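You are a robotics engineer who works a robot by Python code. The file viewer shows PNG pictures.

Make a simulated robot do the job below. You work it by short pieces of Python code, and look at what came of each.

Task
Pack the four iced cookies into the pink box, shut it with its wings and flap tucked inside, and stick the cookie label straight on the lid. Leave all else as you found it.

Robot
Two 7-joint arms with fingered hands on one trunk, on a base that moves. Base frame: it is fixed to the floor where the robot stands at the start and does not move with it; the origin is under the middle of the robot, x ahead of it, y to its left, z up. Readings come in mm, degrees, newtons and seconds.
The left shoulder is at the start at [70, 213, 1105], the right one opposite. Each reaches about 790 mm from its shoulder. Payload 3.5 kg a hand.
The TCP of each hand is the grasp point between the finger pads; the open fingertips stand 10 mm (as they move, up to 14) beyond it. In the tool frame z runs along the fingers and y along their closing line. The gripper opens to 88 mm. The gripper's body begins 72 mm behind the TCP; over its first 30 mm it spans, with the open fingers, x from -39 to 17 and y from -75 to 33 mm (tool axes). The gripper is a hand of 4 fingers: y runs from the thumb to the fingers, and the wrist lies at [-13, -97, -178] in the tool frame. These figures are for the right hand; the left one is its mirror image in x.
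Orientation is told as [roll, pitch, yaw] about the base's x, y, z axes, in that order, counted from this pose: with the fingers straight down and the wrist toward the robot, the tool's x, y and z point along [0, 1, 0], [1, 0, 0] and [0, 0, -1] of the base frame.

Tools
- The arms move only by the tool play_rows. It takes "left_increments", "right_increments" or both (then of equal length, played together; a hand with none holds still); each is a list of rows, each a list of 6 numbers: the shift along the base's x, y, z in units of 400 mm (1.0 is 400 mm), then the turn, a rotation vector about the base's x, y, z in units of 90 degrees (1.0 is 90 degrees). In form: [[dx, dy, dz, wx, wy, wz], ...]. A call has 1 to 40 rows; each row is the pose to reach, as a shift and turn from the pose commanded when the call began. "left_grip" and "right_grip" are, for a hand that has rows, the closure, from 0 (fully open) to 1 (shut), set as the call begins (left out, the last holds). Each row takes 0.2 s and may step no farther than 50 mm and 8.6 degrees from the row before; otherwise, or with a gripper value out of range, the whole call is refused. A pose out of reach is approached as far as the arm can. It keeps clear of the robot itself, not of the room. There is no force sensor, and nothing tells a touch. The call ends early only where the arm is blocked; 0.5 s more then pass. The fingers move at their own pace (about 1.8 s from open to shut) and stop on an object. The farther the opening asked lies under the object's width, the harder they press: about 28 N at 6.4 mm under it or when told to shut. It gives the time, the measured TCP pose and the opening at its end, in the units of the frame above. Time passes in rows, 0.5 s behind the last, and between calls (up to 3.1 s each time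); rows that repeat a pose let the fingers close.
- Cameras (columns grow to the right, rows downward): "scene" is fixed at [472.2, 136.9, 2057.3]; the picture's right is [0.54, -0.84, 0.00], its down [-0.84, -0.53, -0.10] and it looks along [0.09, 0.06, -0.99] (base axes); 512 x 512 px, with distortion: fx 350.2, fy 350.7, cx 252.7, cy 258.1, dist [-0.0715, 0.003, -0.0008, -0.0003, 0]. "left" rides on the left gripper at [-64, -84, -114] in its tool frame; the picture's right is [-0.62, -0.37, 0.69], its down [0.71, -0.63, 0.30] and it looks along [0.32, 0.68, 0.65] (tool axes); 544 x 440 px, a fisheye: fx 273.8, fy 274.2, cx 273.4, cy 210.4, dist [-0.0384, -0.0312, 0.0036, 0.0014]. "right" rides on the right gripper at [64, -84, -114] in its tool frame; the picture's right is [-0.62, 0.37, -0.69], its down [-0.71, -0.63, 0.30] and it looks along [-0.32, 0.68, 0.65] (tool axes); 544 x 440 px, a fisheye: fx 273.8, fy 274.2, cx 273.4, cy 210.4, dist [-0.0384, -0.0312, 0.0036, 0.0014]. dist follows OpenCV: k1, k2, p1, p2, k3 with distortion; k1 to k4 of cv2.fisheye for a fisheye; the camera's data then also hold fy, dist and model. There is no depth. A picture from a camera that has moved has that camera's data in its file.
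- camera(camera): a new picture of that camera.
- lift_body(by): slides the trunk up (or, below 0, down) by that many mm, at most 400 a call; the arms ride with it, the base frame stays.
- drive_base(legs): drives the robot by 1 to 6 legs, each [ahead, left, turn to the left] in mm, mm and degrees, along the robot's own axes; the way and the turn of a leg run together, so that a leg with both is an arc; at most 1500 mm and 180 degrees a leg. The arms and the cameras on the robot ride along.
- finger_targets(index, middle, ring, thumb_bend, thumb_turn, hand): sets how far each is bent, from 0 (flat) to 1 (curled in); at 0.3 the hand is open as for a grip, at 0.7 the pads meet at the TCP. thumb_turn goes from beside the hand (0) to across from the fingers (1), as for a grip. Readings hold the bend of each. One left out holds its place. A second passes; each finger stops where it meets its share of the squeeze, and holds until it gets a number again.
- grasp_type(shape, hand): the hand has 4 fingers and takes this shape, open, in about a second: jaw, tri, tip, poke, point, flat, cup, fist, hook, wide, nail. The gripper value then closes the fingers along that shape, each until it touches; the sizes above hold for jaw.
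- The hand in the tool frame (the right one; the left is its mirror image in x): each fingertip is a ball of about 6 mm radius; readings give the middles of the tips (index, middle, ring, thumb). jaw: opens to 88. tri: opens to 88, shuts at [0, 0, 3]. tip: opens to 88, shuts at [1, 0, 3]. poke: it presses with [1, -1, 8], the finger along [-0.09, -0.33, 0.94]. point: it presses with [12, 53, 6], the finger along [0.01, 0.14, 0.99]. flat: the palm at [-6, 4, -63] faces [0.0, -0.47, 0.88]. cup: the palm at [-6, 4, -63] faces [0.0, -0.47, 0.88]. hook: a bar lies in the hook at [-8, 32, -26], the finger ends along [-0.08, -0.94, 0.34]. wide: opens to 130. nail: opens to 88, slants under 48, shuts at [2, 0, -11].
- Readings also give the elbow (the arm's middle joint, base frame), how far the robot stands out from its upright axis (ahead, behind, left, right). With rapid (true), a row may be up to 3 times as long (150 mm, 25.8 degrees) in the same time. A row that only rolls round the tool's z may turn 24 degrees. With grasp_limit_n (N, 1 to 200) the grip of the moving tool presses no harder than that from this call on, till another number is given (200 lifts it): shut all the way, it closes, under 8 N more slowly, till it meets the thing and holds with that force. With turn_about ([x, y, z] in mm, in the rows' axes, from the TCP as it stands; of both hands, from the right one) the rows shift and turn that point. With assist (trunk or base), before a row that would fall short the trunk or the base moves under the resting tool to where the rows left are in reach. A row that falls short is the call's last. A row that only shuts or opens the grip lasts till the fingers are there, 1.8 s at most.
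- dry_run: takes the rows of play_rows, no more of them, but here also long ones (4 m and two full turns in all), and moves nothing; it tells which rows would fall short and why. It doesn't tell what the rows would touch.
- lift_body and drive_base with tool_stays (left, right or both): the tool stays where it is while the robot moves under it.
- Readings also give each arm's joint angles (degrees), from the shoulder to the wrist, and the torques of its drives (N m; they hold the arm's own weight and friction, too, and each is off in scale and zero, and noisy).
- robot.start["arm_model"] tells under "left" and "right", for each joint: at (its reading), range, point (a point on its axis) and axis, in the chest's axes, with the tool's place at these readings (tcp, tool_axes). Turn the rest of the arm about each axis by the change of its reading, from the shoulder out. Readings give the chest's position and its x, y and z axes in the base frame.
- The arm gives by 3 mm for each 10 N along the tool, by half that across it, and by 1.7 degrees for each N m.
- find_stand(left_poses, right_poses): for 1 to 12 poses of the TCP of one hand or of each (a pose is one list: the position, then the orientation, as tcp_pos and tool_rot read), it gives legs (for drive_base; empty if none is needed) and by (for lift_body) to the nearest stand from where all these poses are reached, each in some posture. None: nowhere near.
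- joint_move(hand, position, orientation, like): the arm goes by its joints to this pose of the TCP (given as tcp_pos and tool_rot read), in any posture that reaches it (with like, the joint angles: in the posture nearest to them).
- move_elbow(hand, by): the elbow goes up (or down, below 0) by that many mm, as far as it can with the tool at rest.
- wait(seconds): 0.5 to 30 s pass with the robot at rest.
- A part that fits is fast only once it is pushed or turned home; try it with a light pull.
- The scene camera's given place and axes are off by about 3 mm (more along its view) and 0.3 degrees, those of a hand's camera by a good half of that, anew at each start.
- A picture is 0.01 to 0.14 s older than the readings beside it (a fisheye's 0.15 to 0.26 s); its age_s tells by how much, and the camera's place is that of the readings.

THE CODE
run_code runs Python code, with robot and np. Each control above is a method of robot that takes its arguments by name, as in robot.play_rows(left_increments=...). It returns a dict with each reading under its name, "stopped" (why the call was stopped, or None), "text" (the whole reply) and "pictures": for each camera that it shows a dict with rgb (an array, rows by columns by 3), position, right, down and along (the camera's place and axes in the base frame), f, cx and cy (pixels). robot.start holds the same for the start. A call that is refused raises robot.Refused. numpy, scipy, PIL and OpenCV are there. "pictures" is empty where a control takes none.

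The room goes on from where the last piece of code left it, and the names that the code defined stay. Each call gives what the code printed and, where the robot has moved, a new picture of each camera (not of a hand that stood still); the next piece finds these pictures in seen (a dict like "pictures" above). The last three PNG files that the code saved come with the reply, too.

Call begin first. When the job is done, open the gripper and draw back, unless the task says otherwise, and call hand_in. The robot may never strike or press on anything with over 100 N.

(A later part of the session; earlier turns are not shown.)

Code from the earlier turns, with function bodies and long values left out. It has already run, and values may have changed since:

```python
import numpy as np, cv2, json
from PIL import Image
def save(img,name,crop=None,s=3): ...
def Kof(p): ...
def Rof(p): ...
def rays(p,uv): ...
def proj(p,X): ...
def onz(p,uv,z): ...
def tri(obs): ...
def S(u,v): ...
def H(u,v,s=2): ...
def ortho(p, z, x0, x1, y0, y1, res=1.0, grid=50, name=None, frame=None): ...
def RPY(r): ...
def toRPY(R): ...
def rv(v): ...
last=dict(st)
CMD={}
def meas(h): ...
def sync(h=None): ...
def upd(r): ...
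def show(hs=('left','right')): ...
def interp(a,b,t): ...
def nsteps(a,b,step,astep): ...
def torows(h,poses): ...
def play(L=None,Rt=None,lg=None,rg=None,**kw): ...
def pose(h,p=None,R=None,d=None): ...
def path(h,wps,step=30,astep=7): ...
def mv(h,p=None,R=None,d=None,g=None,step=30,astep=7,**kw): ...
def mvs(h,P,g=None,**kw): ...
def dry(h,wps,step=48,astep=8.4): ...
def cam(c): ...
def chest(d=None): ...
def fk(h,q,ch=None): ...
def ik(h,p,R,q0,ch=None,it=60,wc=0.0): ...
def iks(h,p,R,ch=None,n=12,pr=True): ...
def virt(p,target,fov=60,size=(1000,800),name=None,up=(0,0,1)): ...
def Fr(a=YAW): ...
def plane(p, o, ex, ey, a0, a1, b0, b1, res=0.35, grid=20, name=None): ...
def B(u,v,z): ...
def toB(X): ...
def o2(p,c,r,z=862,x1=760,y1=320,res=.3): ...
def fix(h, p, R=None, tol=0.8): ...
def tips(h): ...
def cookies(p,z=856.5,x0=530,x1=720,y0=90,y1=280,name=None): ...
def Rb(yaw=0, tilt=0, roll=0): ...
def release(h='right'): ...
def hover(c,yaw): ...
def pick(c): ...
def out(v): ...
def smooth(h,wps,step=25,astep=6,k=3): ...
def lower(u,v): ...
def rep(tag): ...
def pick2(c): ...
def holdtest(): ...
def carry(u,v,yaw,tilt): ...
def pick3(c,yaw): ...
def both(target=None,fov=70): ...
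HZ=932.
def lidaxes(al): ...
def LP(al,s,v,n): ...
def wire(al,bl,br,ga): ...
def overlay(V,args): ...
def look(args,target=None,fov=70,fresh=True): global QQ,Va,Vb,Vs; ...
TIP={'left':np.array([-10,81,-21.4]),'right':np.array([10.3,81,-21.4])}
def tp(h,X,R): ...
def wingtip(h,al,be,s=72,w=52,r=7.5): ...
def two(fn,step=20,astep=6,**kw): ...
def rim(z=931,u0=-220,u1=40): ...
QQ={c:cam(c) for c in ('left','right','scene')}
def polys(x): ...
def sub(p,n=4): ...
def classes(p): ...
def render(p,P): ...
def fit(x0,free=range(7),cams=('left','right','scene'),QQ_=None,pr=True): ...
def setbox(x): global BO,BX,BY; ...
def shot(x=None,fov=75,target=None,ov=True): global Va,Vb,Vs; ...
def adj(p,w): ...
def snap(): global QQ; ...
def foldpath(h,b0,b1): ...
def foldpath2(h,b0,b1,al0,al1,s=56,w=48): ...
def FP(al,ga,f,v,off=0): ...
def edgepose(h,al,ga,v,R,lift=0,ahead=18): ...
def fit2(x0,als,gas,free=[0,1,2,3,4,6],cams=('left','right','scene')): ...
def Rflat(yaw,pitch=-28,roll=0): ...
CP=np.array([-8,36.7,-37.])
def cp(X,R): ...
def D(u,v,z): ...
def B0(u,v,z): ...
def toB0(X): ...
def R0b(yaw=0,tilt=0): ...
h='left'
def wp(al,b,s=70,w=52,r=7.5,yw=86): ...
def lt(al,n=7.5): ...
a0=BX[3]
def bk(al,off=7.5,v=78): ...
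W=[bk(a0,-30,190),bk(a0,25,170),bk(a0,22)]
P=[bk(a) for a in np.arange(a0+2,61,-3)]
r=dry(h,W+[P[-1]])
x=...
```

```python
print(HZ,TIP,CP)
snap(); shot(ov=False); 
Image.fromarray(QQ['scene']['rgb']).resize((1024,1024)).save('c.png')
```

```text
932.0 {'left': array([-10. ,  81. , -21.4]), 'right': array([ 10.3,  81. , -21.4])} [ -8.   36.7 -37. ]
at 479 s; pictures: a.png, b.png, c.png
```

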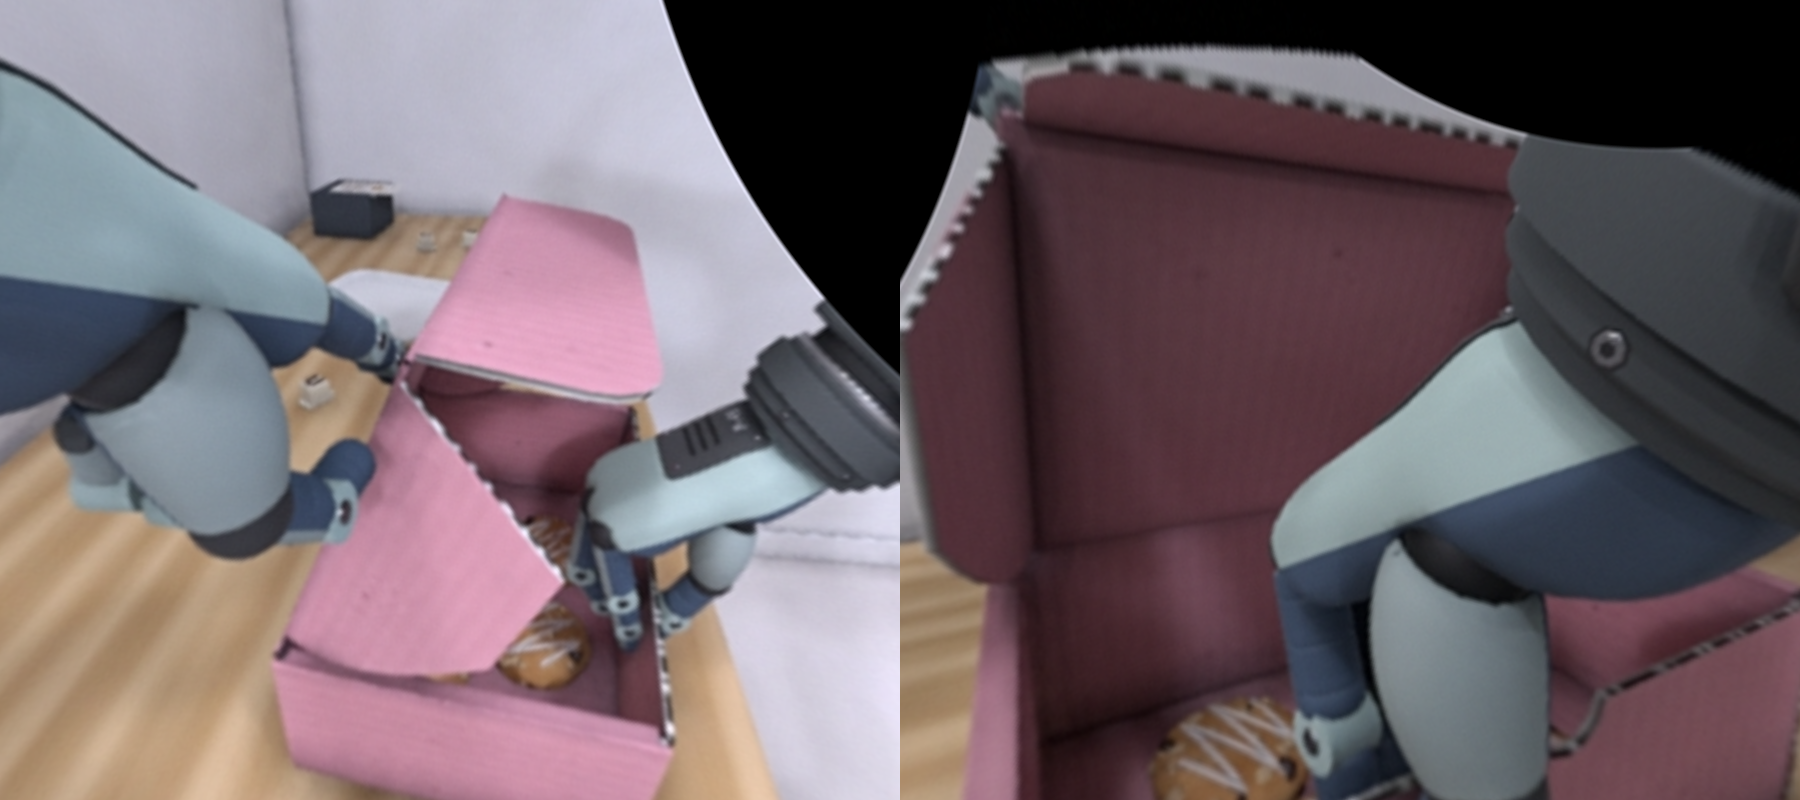

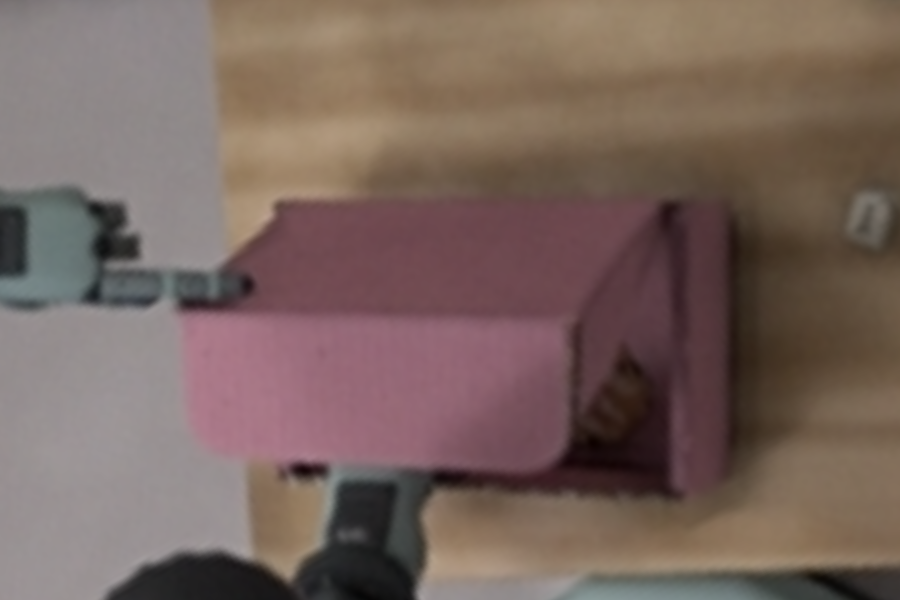

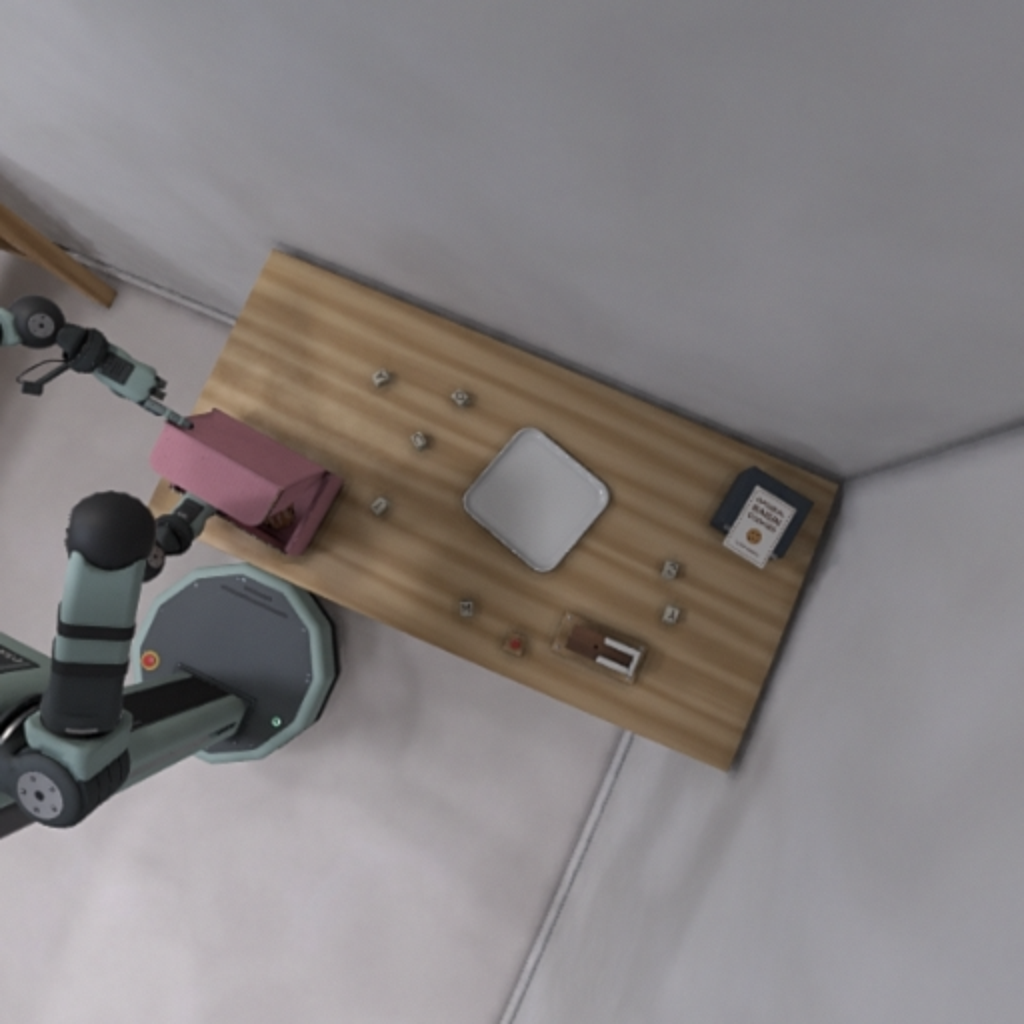

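```python
P=[bk(a,7.5) for a in (66,70,75,80,85,90)]
print(toB(tips('left')[0]), toB(LP(65,124,78,-7.5)))
mvs('left',path('left',P,8))
mv('left',d=D(0,70,10),step=15)
snap(); x=fit2(BX,[70,75,80,85],[75,80,85]); shot(x); show()
```

```text
[ -41.    76.8 1049.2] [ -45.6   78.  1047.6]
fit: shift from start [ 13.5 -22.6   0. ] yaw 4.0 lid 84.5 wingL 75.6 wingR 105.0 flap 75.9
left [ 469.8  825.1 1044.4] [  0.    0.1 -86.1] w 39.7 err [ 3.8 -2.2 -0.2] elbow [207.4, 973.8, 1344.1] q [114.0, 15.4, 32.5, 64.9, -2.2, -56.3, -91.5]
right [316.8 628.8 902.6] [-0.1 -0.3  7.5] w 0.0 err [ 1.5 -1.4  1.6] elbow [288.5, 525.7, 1330.9] q [110.0, -3.0, 38.6, 126.9, 57.1, 42.3, 36.4]
at 484 s; pictures: scene, left, a.png, b.png
```

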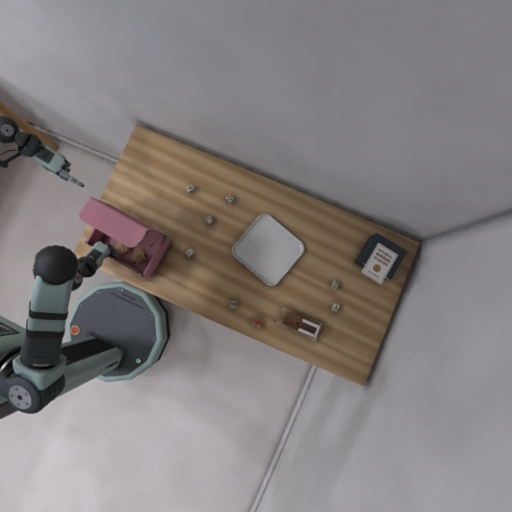

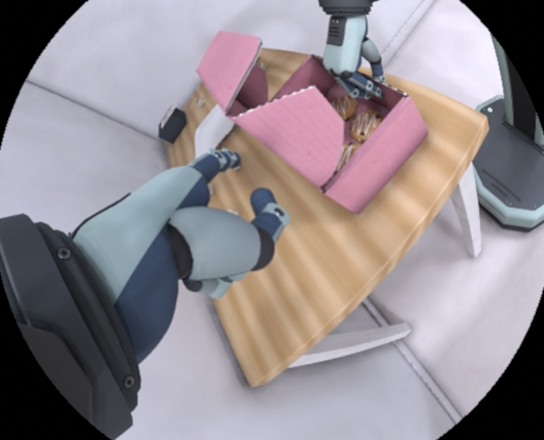

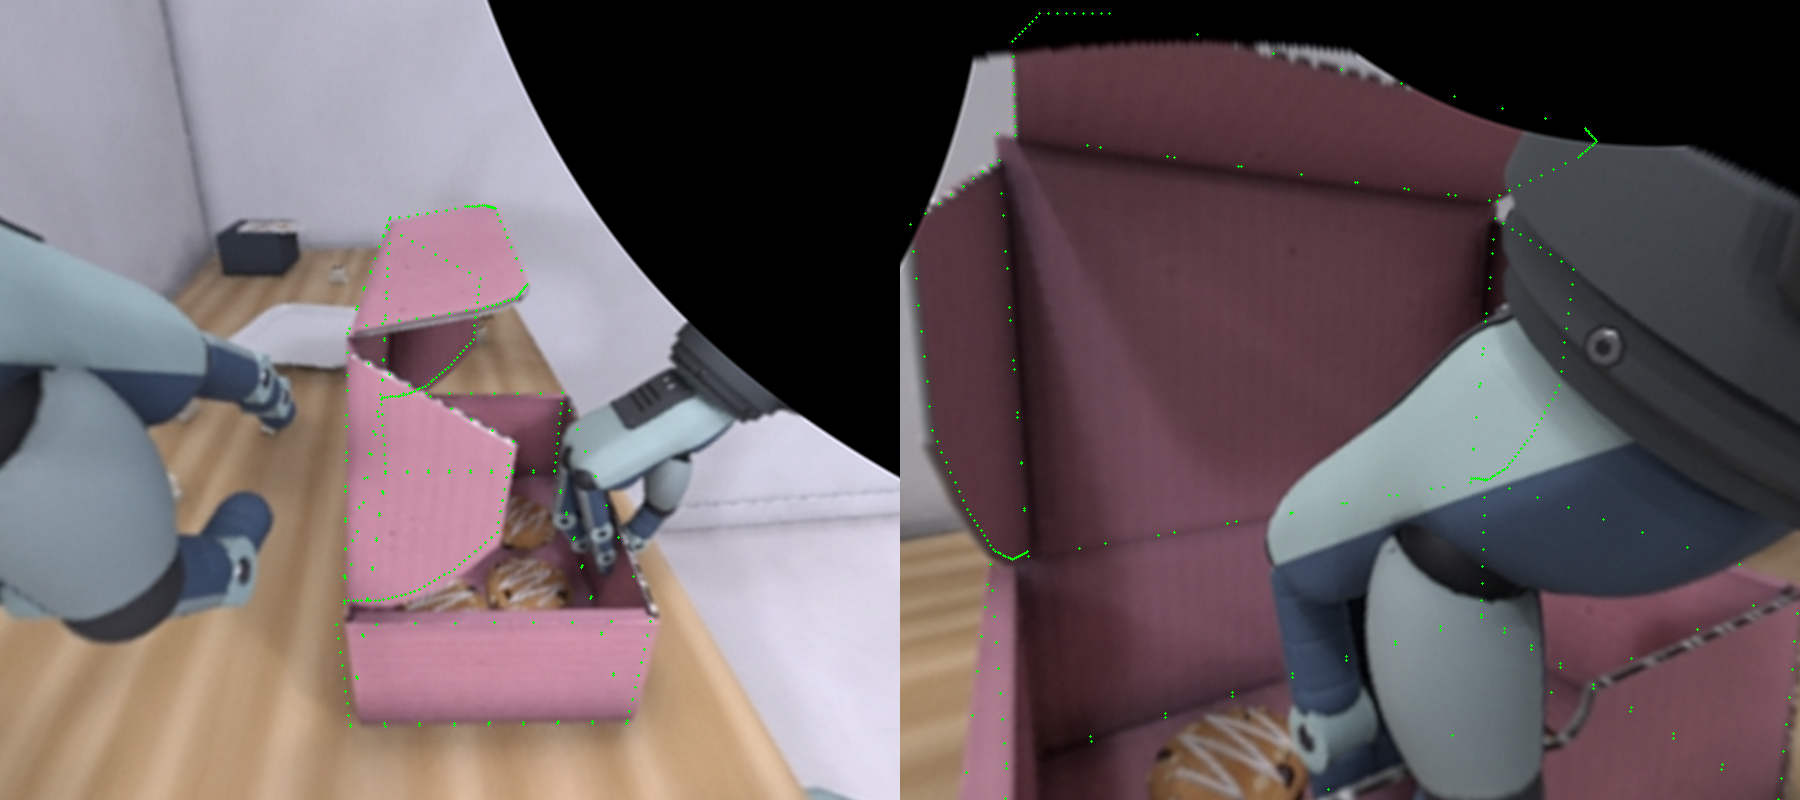

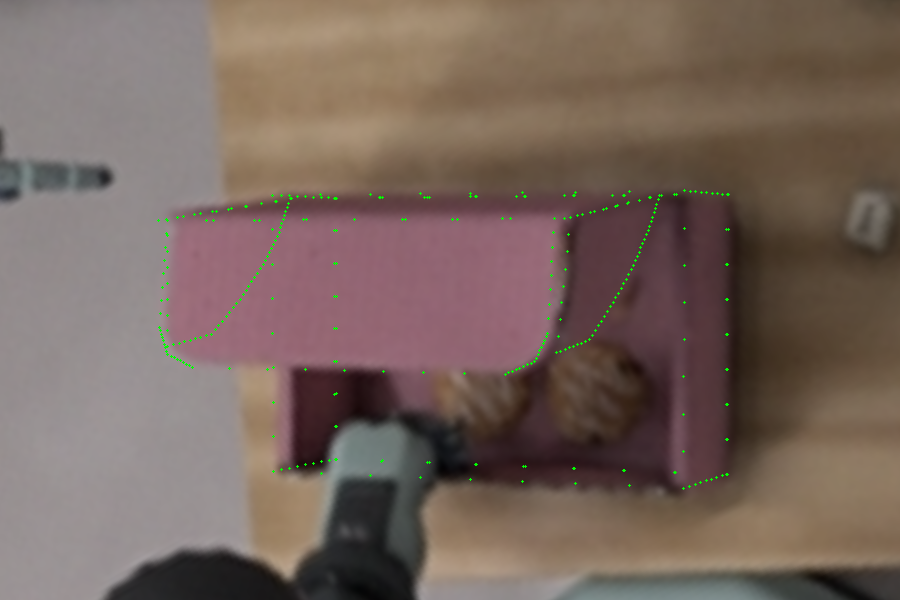

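```python
setbox(x)
mv('right',d=(0,0,3))
mvs('right',[CMD['right']]*3,g=0.55,grasp_limit_n=200)
print(last['right_gripper_width'], toB(tips('right')))
```

```text
39.1 [[-124.    49.3  898.8]
 [-122.8   35.   899.3]
 [-122.    20.7  901.9]
 [-176.2   40.8  899.2]]
at 487 s; pictures: scene, right
```

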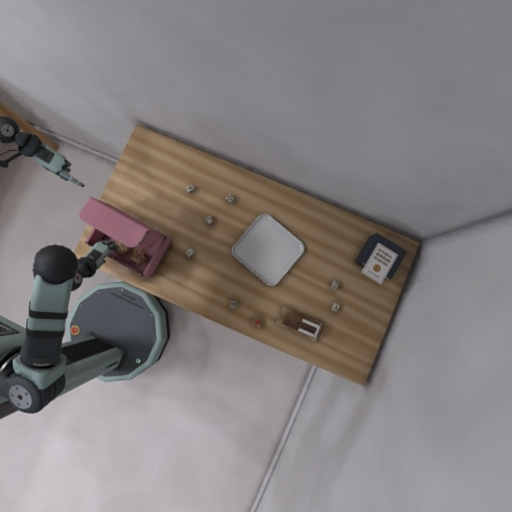

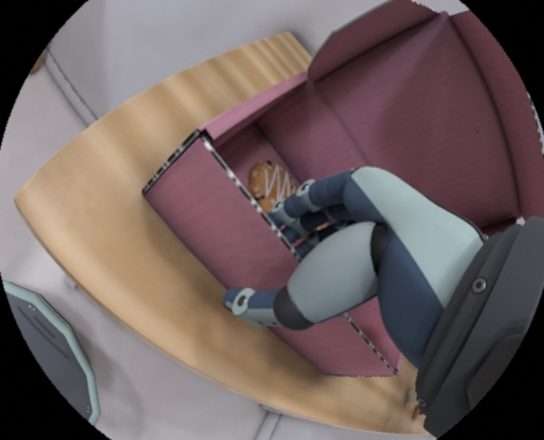

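```python
mv('right',d=(0,0,55),step=15)
dry('right',[pose('right',d=D(-25,-120,20))])
mv('right',d=D(-25,-120,20),step=25)
def p6(P): return list(map(float,np.r_[P[0],toRPY(P[1])]))
def top(al,yaw=70,v=-20,dz=0,du=0): return cp(LP(al,144,v,0)+D(du,0,dz),Rflat(yaw))
for yaw in (50,70,90):
    r=robot.find_stand(left_poses=[p6(wp(67,60)),p6(wp(67,92)),p6(wp(45,92)),p6(wp(35,92))],right_poses=[p6(top(84,yaw,dz=40)),p6(top(67,yaw)),p6(top(45,yaw)),p6(top(25,yaw))])
    print(yaw,r['text'])
print({k:v for k,v in last.items() if 'base' in k or 'chest' in k})
show()
```

```text
right hand would fall short: row 2, 3 (row 2: joint 4 at its end (1 is at the shoulder); short by 10.0 mm and 0.0 degrees; the last pose is in reach with the trunk moved by -250.0 mm; with assist the robot looks for a place from which the rows are in reach)
right fingertips at the last pose, as now bent (base frame): [[323.0, 517.0, 974.0], [325.0, 503.0, 975.0], [327.0, 489.0, 978.0], [271.0, 505.0, 975.0]]
50 legs: []
by: 0.0
70 legs: []
by: 0.0
90 legs: []
by: 0.0
{'chest position': [-85.4, 649.9, 1247.1], 'chest axes': [[0.9881, 0.1537, -0.0036], [-0.1537, 0.9881, -0.0006], [0.0035, 0.0012, 1.0]]}
left [ 468.8  826.4 1045. ] [  0.    0.1 -86.1] w 39.7 err [ 2.8 -0.9  0.4] elbow [203.4, 979.1, 1346.8] q [114.3, 15.5, 32.6, 65.1, -2.1, -56.3, -91.4]
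right [307.2 556.8 969.6] [0.1 0.1 7.3] w 39.1 err [ 8.4 48.1 -9.4] elbow [276.3, 408.2, 1369.5] q [119.5, 20.0, 44.0, 144.5, 64.4, 42.4, 29.0]
at 489 s; pictures: scene, right
```

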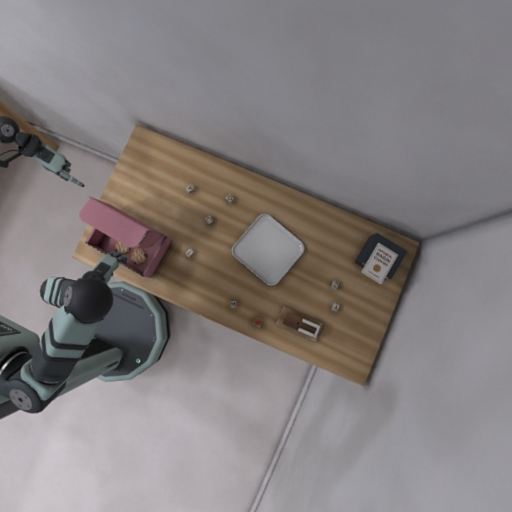

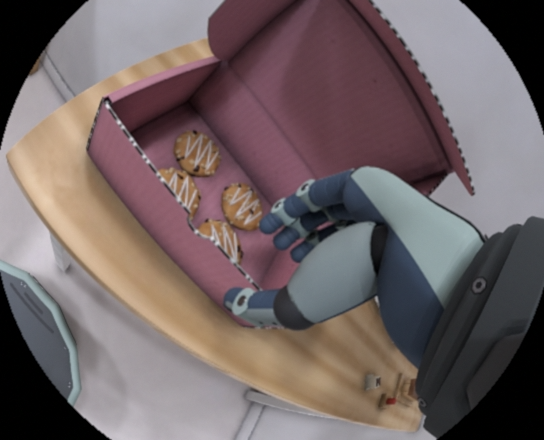

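```python
sync('right')
print(robot.start['arm_model']['right'])
print(toB0(np.array(last['chest position'])))
```

```text
{'at': [169.88, -19.69, -40.32, 131.25, -41.62, -12.11, -8.73], 'range': [[-66.0, 170.0], [-23.0, 147.0], [-147.0, 147.0], [2.0, 144.0], [-84.0, 84.0], [-115.0, 115.0], [-172.0, 172.0]], 'point': [[67.3, -145.5, 0.3], [67.3, -213.0, 0.3], [81.8, -183.2, 82.4], [138.3, -131.2, 276.3], [264.4, -286.2, 176.3], [319.1, -288.5, 129.1], [352.4, -288.5, 85.3]], 'axis': [[0.0, -1.0, -0.0001], [0.9849, 0.0, -0.1733], [0.1632, 0.3368, 0.9273], [0.5928, 0.7178, -0.3651], [-0.6426, 0.1484, -0.7517], [-0.1207, -0.9884, -0.092], [0.6049, 0.0002, -0.7963]], 'slides': [False, False, False, False, False, False, False], 'tcp': [416.7, -275.9, -48.3], 'tool_axes': [[-0.0002, 1.0, 0.0001], [1.0, 0.0002, 0.0039], [0.0039, 0.0001, -1.0]]}
[-523.3  118.2 1247.1]
at 489 s; pictures: none, as the robot has not moved
```

```python
def chat(u,v,z):
    c,C=chest(); return B0(u,v,z),C
def seqm(h,Ps,ch,q0=None):
    q=np.array(last[h+'_joint angles'],float) if q0 is None else q0; out=[]
    for p,R in Ps:
        q,e,m,pts=ik(h,p,R,q,ch,it=40,wc=0.25); q,e,m,pts=ik(h,p,R,q,ch,it=10)
        out.append(m if e<2 else -e)
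    return np.round(out),q
print(toRPY(Rb(0,45)), Rb(0,45)[:,2], Rflat(0)[:,2])
A_R=lambda yaw:[top(84,yaw,dz=40),top(67,yaw),top(45,yaw),top(22,yaw)]
A_L=[wp(67,60),wp(67,92),wp(45,92)]
B_R=[(B(-110,0,1010),Rb(0,35)),(B(-120,0,970),Rb(0,45)),(B(-130,0,945),Rb(0,50))]
B_L=[(B(30,50,960),Rb(-90,0)),(B(12,50,915),Rb(-90,0))]
for u in (-523,-600):
  for v in (120,50,-20):
    for z in (1250,1170):
        ch=chat(u,v,z)
        print(u,v,z,'AR70',seqm('right',A_R(70),ch)[0],'AR90',seqm('right',A_R(90),ch)[0],'AL',seqm('left',A_L,ch)[0],'BR',seqm('right',B_R,ch)[0],'BL',seqm('left',B_L,ch)[0])
```

```text
[ -0. -45.   4.] [ 0.7  0.  -0.7] [ 0.5  0.  -0.9]
-523 120 1250 AR70 [39. 32. 25. 25.] AR90 [57. 49. 40. 39.] AL [44. 42. 41.] BR [-401. -616. -703.] BL [13. 14.]
-523 120 1170 AR70 [37. 28. 19. 15.] AR90 [52. 44. 34. 29.] AL [44. 44. 42.] BR [-150. -493. -574.] BL [15. 18.]
-523 50 1250 AR70 [35. 28. 21. 22.] AR90 [52. 44. 36. 35.] AL [49. 45. 44.] BR [-264. -579. -747.] BL [24. 25.]
-523 50 1170 AR70 [33. 24. 15. 12.] AR90 [51. 40. 29. 25.] AL [40. 40. 41.] BR [ -86. -379. -521.] BL [26. 28.]
-523 -20 1250 AR70 [35. 28. 21. 22.] AR90 [51. 43. 35. 34.] AL [50. 48. 45.] BR [-228. -575. -771.] BL [32. 32.]
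-523 -20 1170 AR70 [33. 24. 15. 12.] AR90 [49. 39. 29. 25.] AL [37. 36. 39.] BR [-102. -331. -504.] BL [34. 35.]
-600 120 1250 AR70 [60. 51. 42. 41.] AR90 [50. 58. 51. 45.] AL [38. 35. 35.] BR [   0. -535. -663.] BL [-71. -61.]
-600 120 1170 AR70 [55. 47. 36. 31.] AR90 [48. 58. 54. 49.] AL [40. 38. 39.] BR [  11. -376. -561.] BL [-59. -43.]
-600 50 1250 AR70 [56. 48. 39. 38.] AR90 [57. 59. 56. 49.] AL [44. 41. 39.] BR [ -29. -432. -662.] BL [-44. -35.]
-600 50 1170 AR70 [55. 43. 33. 28.] AR90 [57. 60. 50. 44.] AL [46. 43. 42.] BR [   4. -247. -485.] BL [-33. -17.]
-600 -20 1250 AR70 [56. 47. 39. 38.] AR90 [50. 52. 53. 51.] AL [49. 45. 44.] BR [ -67. -360. -645.] BL [-29. -20.]
-600 -20 1170 AR70 [54. 43. 32. 28.] AR90 [52. 56. 49. 43.] AL [51. 47. 46.] BR [  -4. -223. -438.] BL [-18.  10.]
at 489 s; pictures: none, as the robot has not moved
```

```python
p=CMD['right'][0]; print(toB(p))
W=[(p+D(-5,0,0),Rb(40,0)),(B(-165,-110,985),Rb(70,0)),(B(-165,-200,1040),Rb(90,10)),(B(-130,-190,1140),Rb(90,28))]
r=dry('right',W)
if 'every row' in r['text']:
    mvs('right',smooth('right',W,30,7))
    upd(robot.grasp_type(shape='flat',hand='right'))
show(); print(last['right_fingertips'])
```

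```text
[-162.3  -29.6  969.6]
every row is in reach
right fingertips at the last pose, as now bent (base frame): [[345.0, 426.0, 1134.0], [357.0, 427.0, 1140.0], [368.0, 428.0, 1150.0], [353.0, 374.0, 1137.0]]
left [ 469.4  824.8 1044.8] [ -0.1   0.2 -86.1] w 39.7 err [ 3.4 -2.5  0.2] elbow [208.5, 975.4, 1344.1] q [114.1, 15.4, 32.6, 64.8, -2.1, -56.5, -91.4]
right [ 349.1  398.7 1138.7] [-28.1  -0.2  93.9] w 80.5 err [-1.5 -0.4 -1.3] elbow [67.3, 159.6, 1251.5] q [127.0, 93.5, 82.0, 124.7, 68.9, -27.6, -139.0]
[[9.6, 77.6, -17.7], [-9.0, 86.9, -13.7], [-26.5, 79.5, -17.5], [40.7, 43.6, -37.0]]
at 496 s; pictures: scene, right
```

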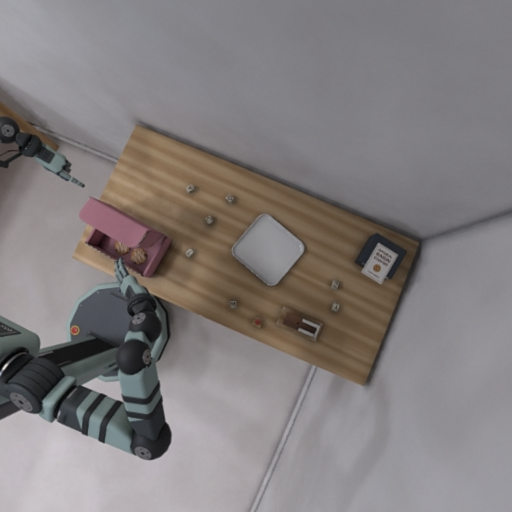

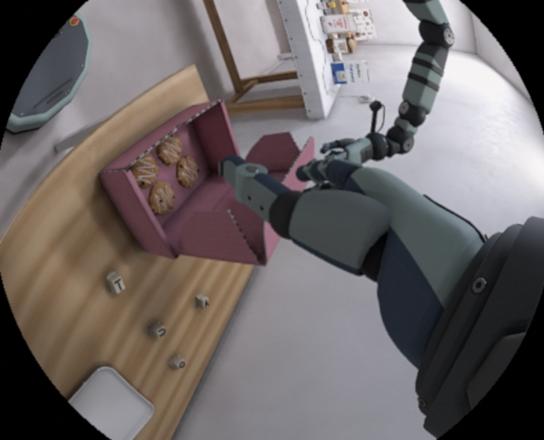

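```python
YW=80
W=[top(84.5,YW,v=-120,dz=60,du=-30),top(84.5,YW,v=-25,dz=45,du=-5),top(84.5,YW,v=-25,dz=32,du=-5)]
r=dry('right',W)
pl=wp(70,75); WL=[(pl[0]+D(30,60,40),pl[1]),(pl[0]+D(0,40,0),pl[1])]
r2=dry('left',WL)
if 'every row' in r['text'] and 'every row' in r2['text']:
    play(L=smooth('left',WL,25,6),Rt=smooth('right',W,25,6))
snap(); x=fit(BX); shot(x); show()
```

```text
every row is in reach
right fingertips at the last pose, as now bent (base frame): [[436.0, 620.0, 1109.0], [456.0, 627.0, 1110.0], [473.0, 617.0, 1108.0], [402.0, 583.0, 1109.0]]
every row is in reach
left fingertips at the last pose, as now bent (base frame): [[389.0, 757.0, 981.0], [392.0, 845.0, 1009.0], [404.0, 849.0, 1015.0], [376.0, 810.0, 982.0]]
fit: shift from start [ 11.2 -25.3   0. ] yaw 3.3 lid 85.0 wingL 79.6 wingR 106.2 flap 77.7
left [388.5 838.9 961. ] [  4.9  -0.3 -82. ] w 39.7 err [ 1.6 -0.5  0.7] elbow [180.2, 1030.2, 1344.7] q [116.7, 26.0, 26.3, 95.1, -2.9, -27.4, -101.0]
right [ 440.1  559.6 1056.2] [  0.1 -28.   83.7] w 80.5 err [-0.4  2.3 -1.2] elbow [201.9, 225.0, 1255.0] q [95.3, 63.8, 73.0, 97.4, 19.0, -37.3, -109.8]
at 500 s; pictures: scene, right, left, a.png, b.png
```

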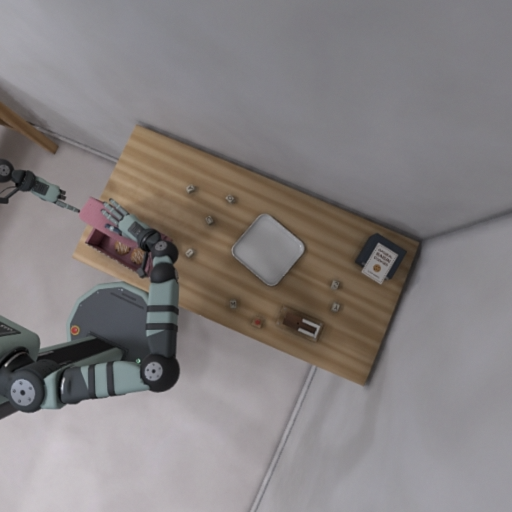

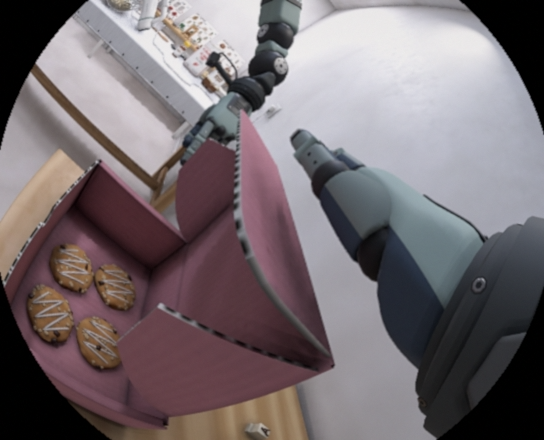

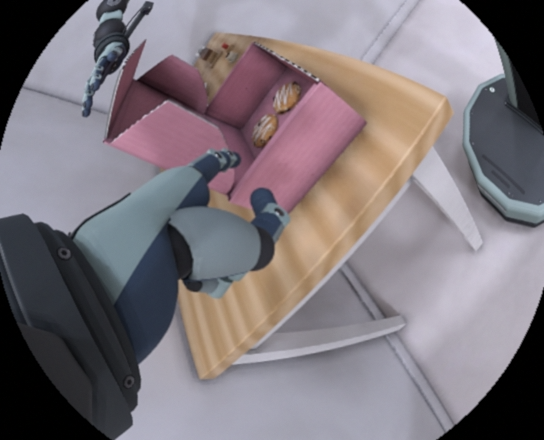

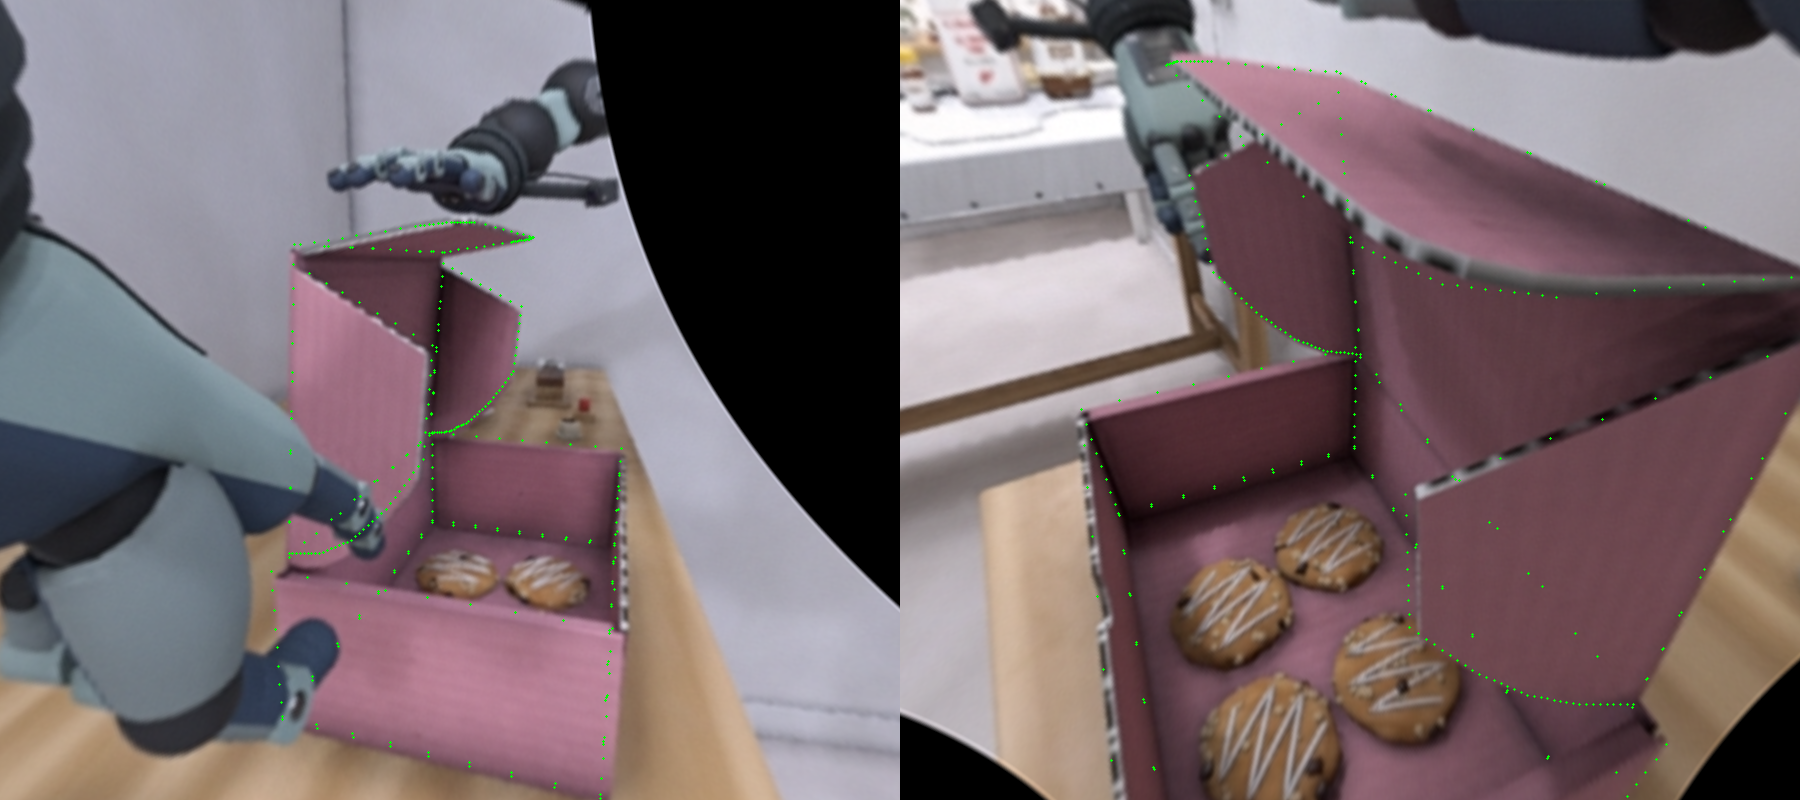

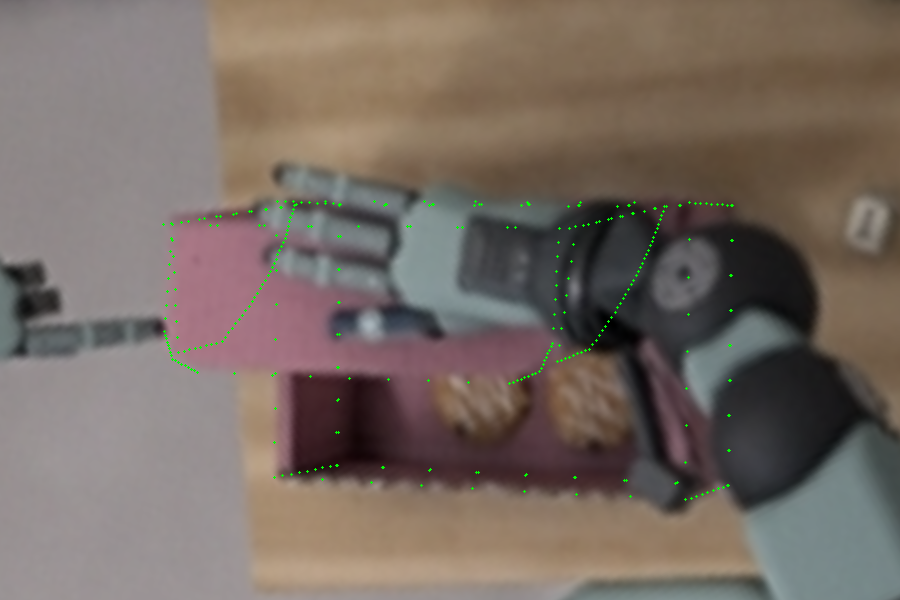

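```python
xb=BX.copy(); xb[:3]=(BX[:3]+x[:3])/2; setbox(xb)
def top(al,yaw=80,v=-38,dz=0,du=-8,pitch=-23,roll=0): return cp(LP(al,144,v,0)+D(du,0,dz),Rflat(yaw,pitch,roll))
W=[top(85,dz=30),top(85,dz=18),top(84,dz=12),top(82,dz=8),top(79,dz=6),top(76,dz=5),top(74,dz=5)]
r=dry('right',W)
if 'every row' in r['text']:
    mvs('right',path('right',W,6,3))
snap(); x=fit2(BX,[70,75,80],[78,85,92]); shot(x); show(); print(last['right_fingertips'])
```

```text
every row is in reach
right fingertips at the last pose, as now bent (base frame): [[407.0, 604.0, 1076.0], [427.0, 612.0, 1076.0], [444.0, 602.0, 1076.0], [379.0, 569.0, 1081.0]]
fit: shift from start [ 10.6 -24.1   0. ] yaw 4.2 lid 79.1 wingL 81.2 wingR 105.0 flap 79.5
left [389.4 839.4 960. ] [  4.9  -0.3 -82. ] w 39.7 err [ 2.5  0.  -0.3] elbow [180.2, 1030.2, 1344.7] q [116.7, 26.1, 26.3, 95.0, -3.0, -27.5, -101.1]
right [ 410.5  538.7 1026.9] [ -0.2 -23.5  83.7] w 0.1 err [-0.4  1.8 -0.1] elbow [186.9, 211.7, 1249.5] q [95.0, 68.4, 71.3, 103.4, 23.2, -33.1, -114.3]
[[10.2, 82.4, -21.9], [-9.0, 89.9, -17.1], [-27.0, 82.6, -19.3], [34.7, 47.8, -40.0]]
at 503 s; pictures: scene, right, a.png, b.png
```

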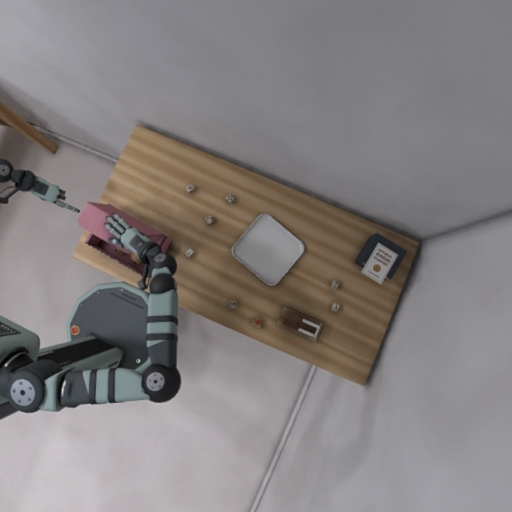

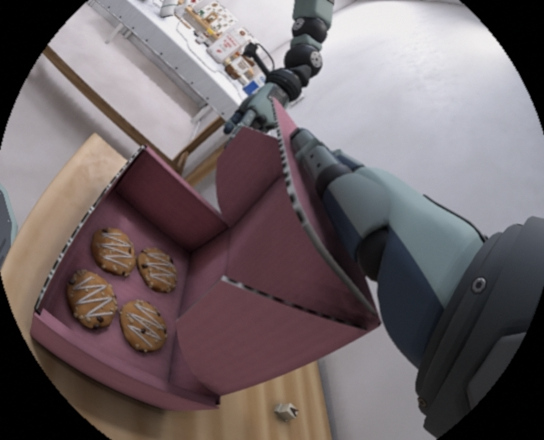

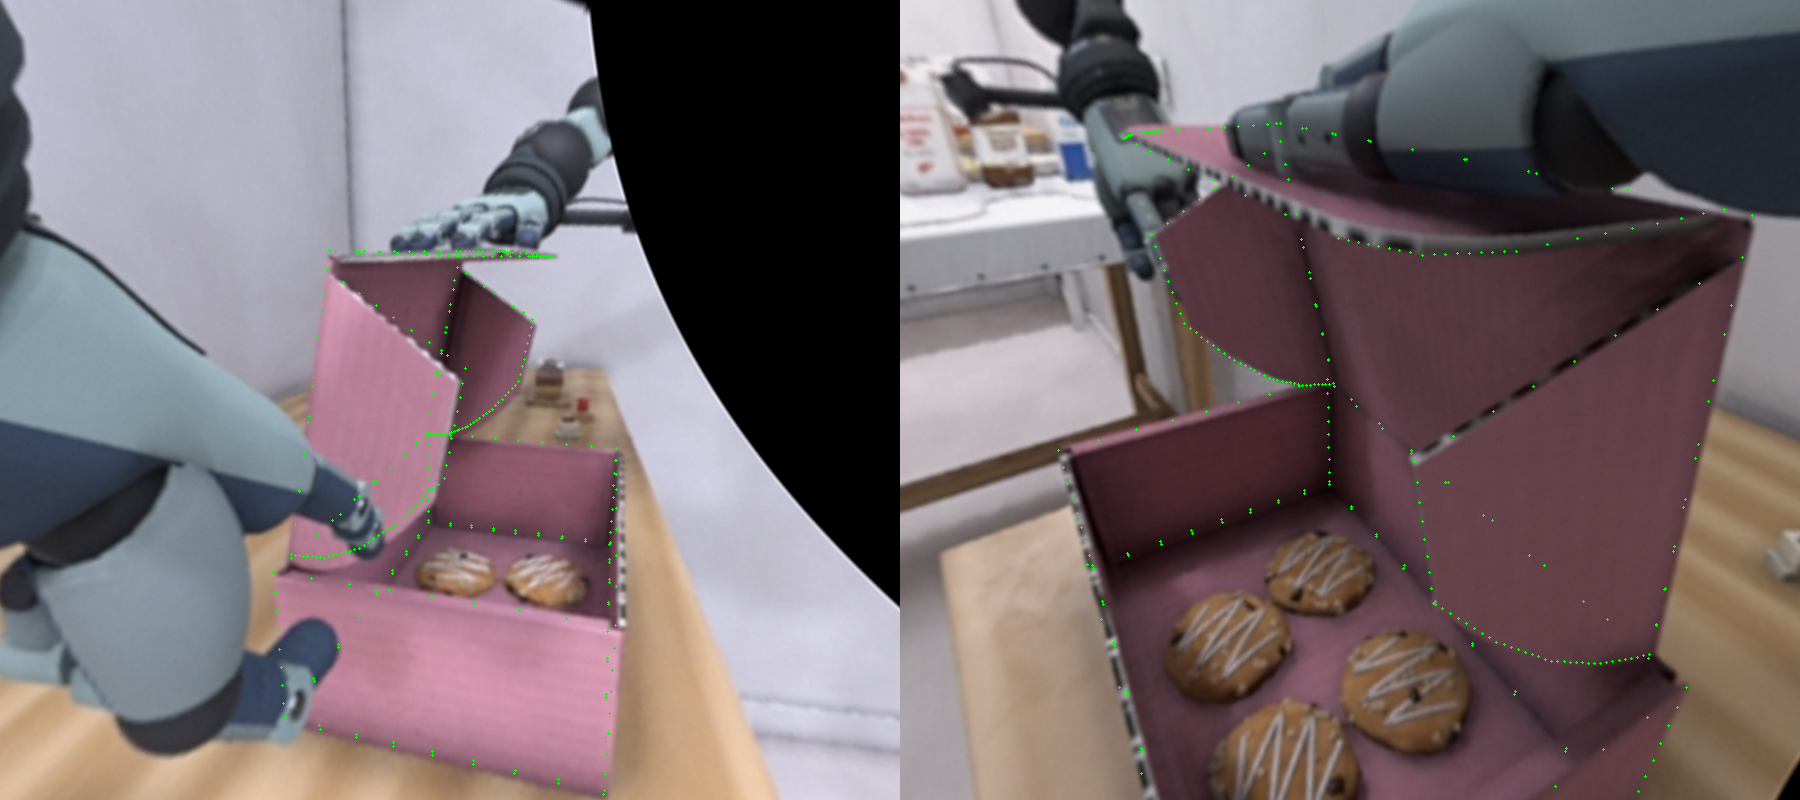

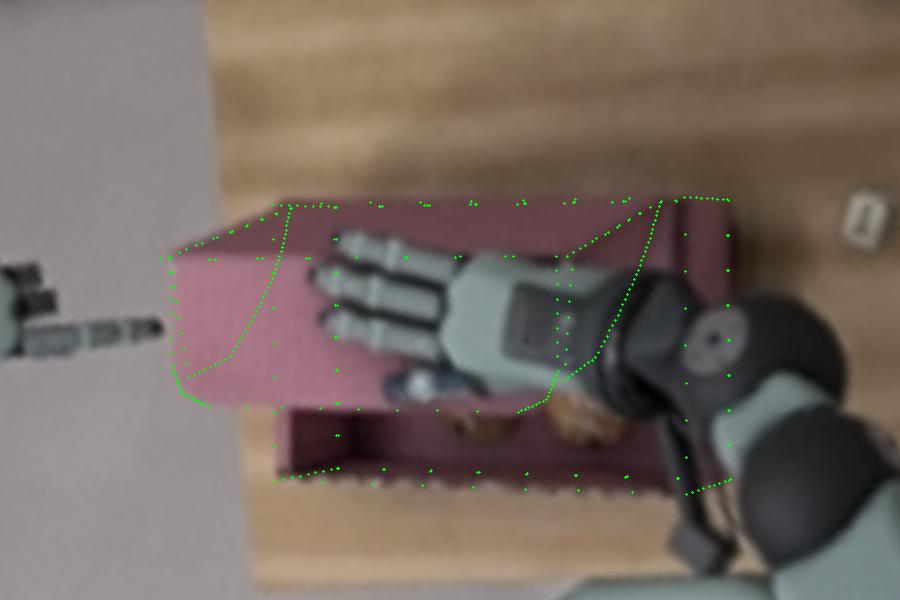

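```python
W=[top(73,dz=3),top(71,dz=1),top(69,dz=0),top(67,dz=0)]
mvs('right',path('right',W,4,3))
snap(); x=fit2(BX,[66,70,74],[78,85,92]); shot(x); show(); print(last['right_fingertips'])
```

```text
fit: shift from start [ 10.  -22.4   0. ] yaw 4.3 lid 72.1 wingL 83.6 wingR 105.0 flap 84.6
left [389.2 839.2 960.2] [  4.9  -0.3 -82. ] w 39.7 err [ 2.3 -0.2 -0.1] elbow [180.2, 1030.2, 1344.7] q [116.6, 26.0, 26.3, 94.9, -3.0, -27.6, -101.1]
right [ 393.3  538.3 1016.1] [ -0.2 -23.5  83.8] w 80.4 err [-1.1  2.5 -0.1] elbow [176.7, 203.5, 1248.4] q [94.2, 70.5, 70.2, 107.2, 22.1, -31.0, -115.1]
[[10.1, 80.2, -20.3], [-9.2, 91.6, -18.5], [-27.0, 82.6, -19.3], [34.7, 47.8, -40.0]]
at 505 s; pictures: scene, right, a.png, b.png
```

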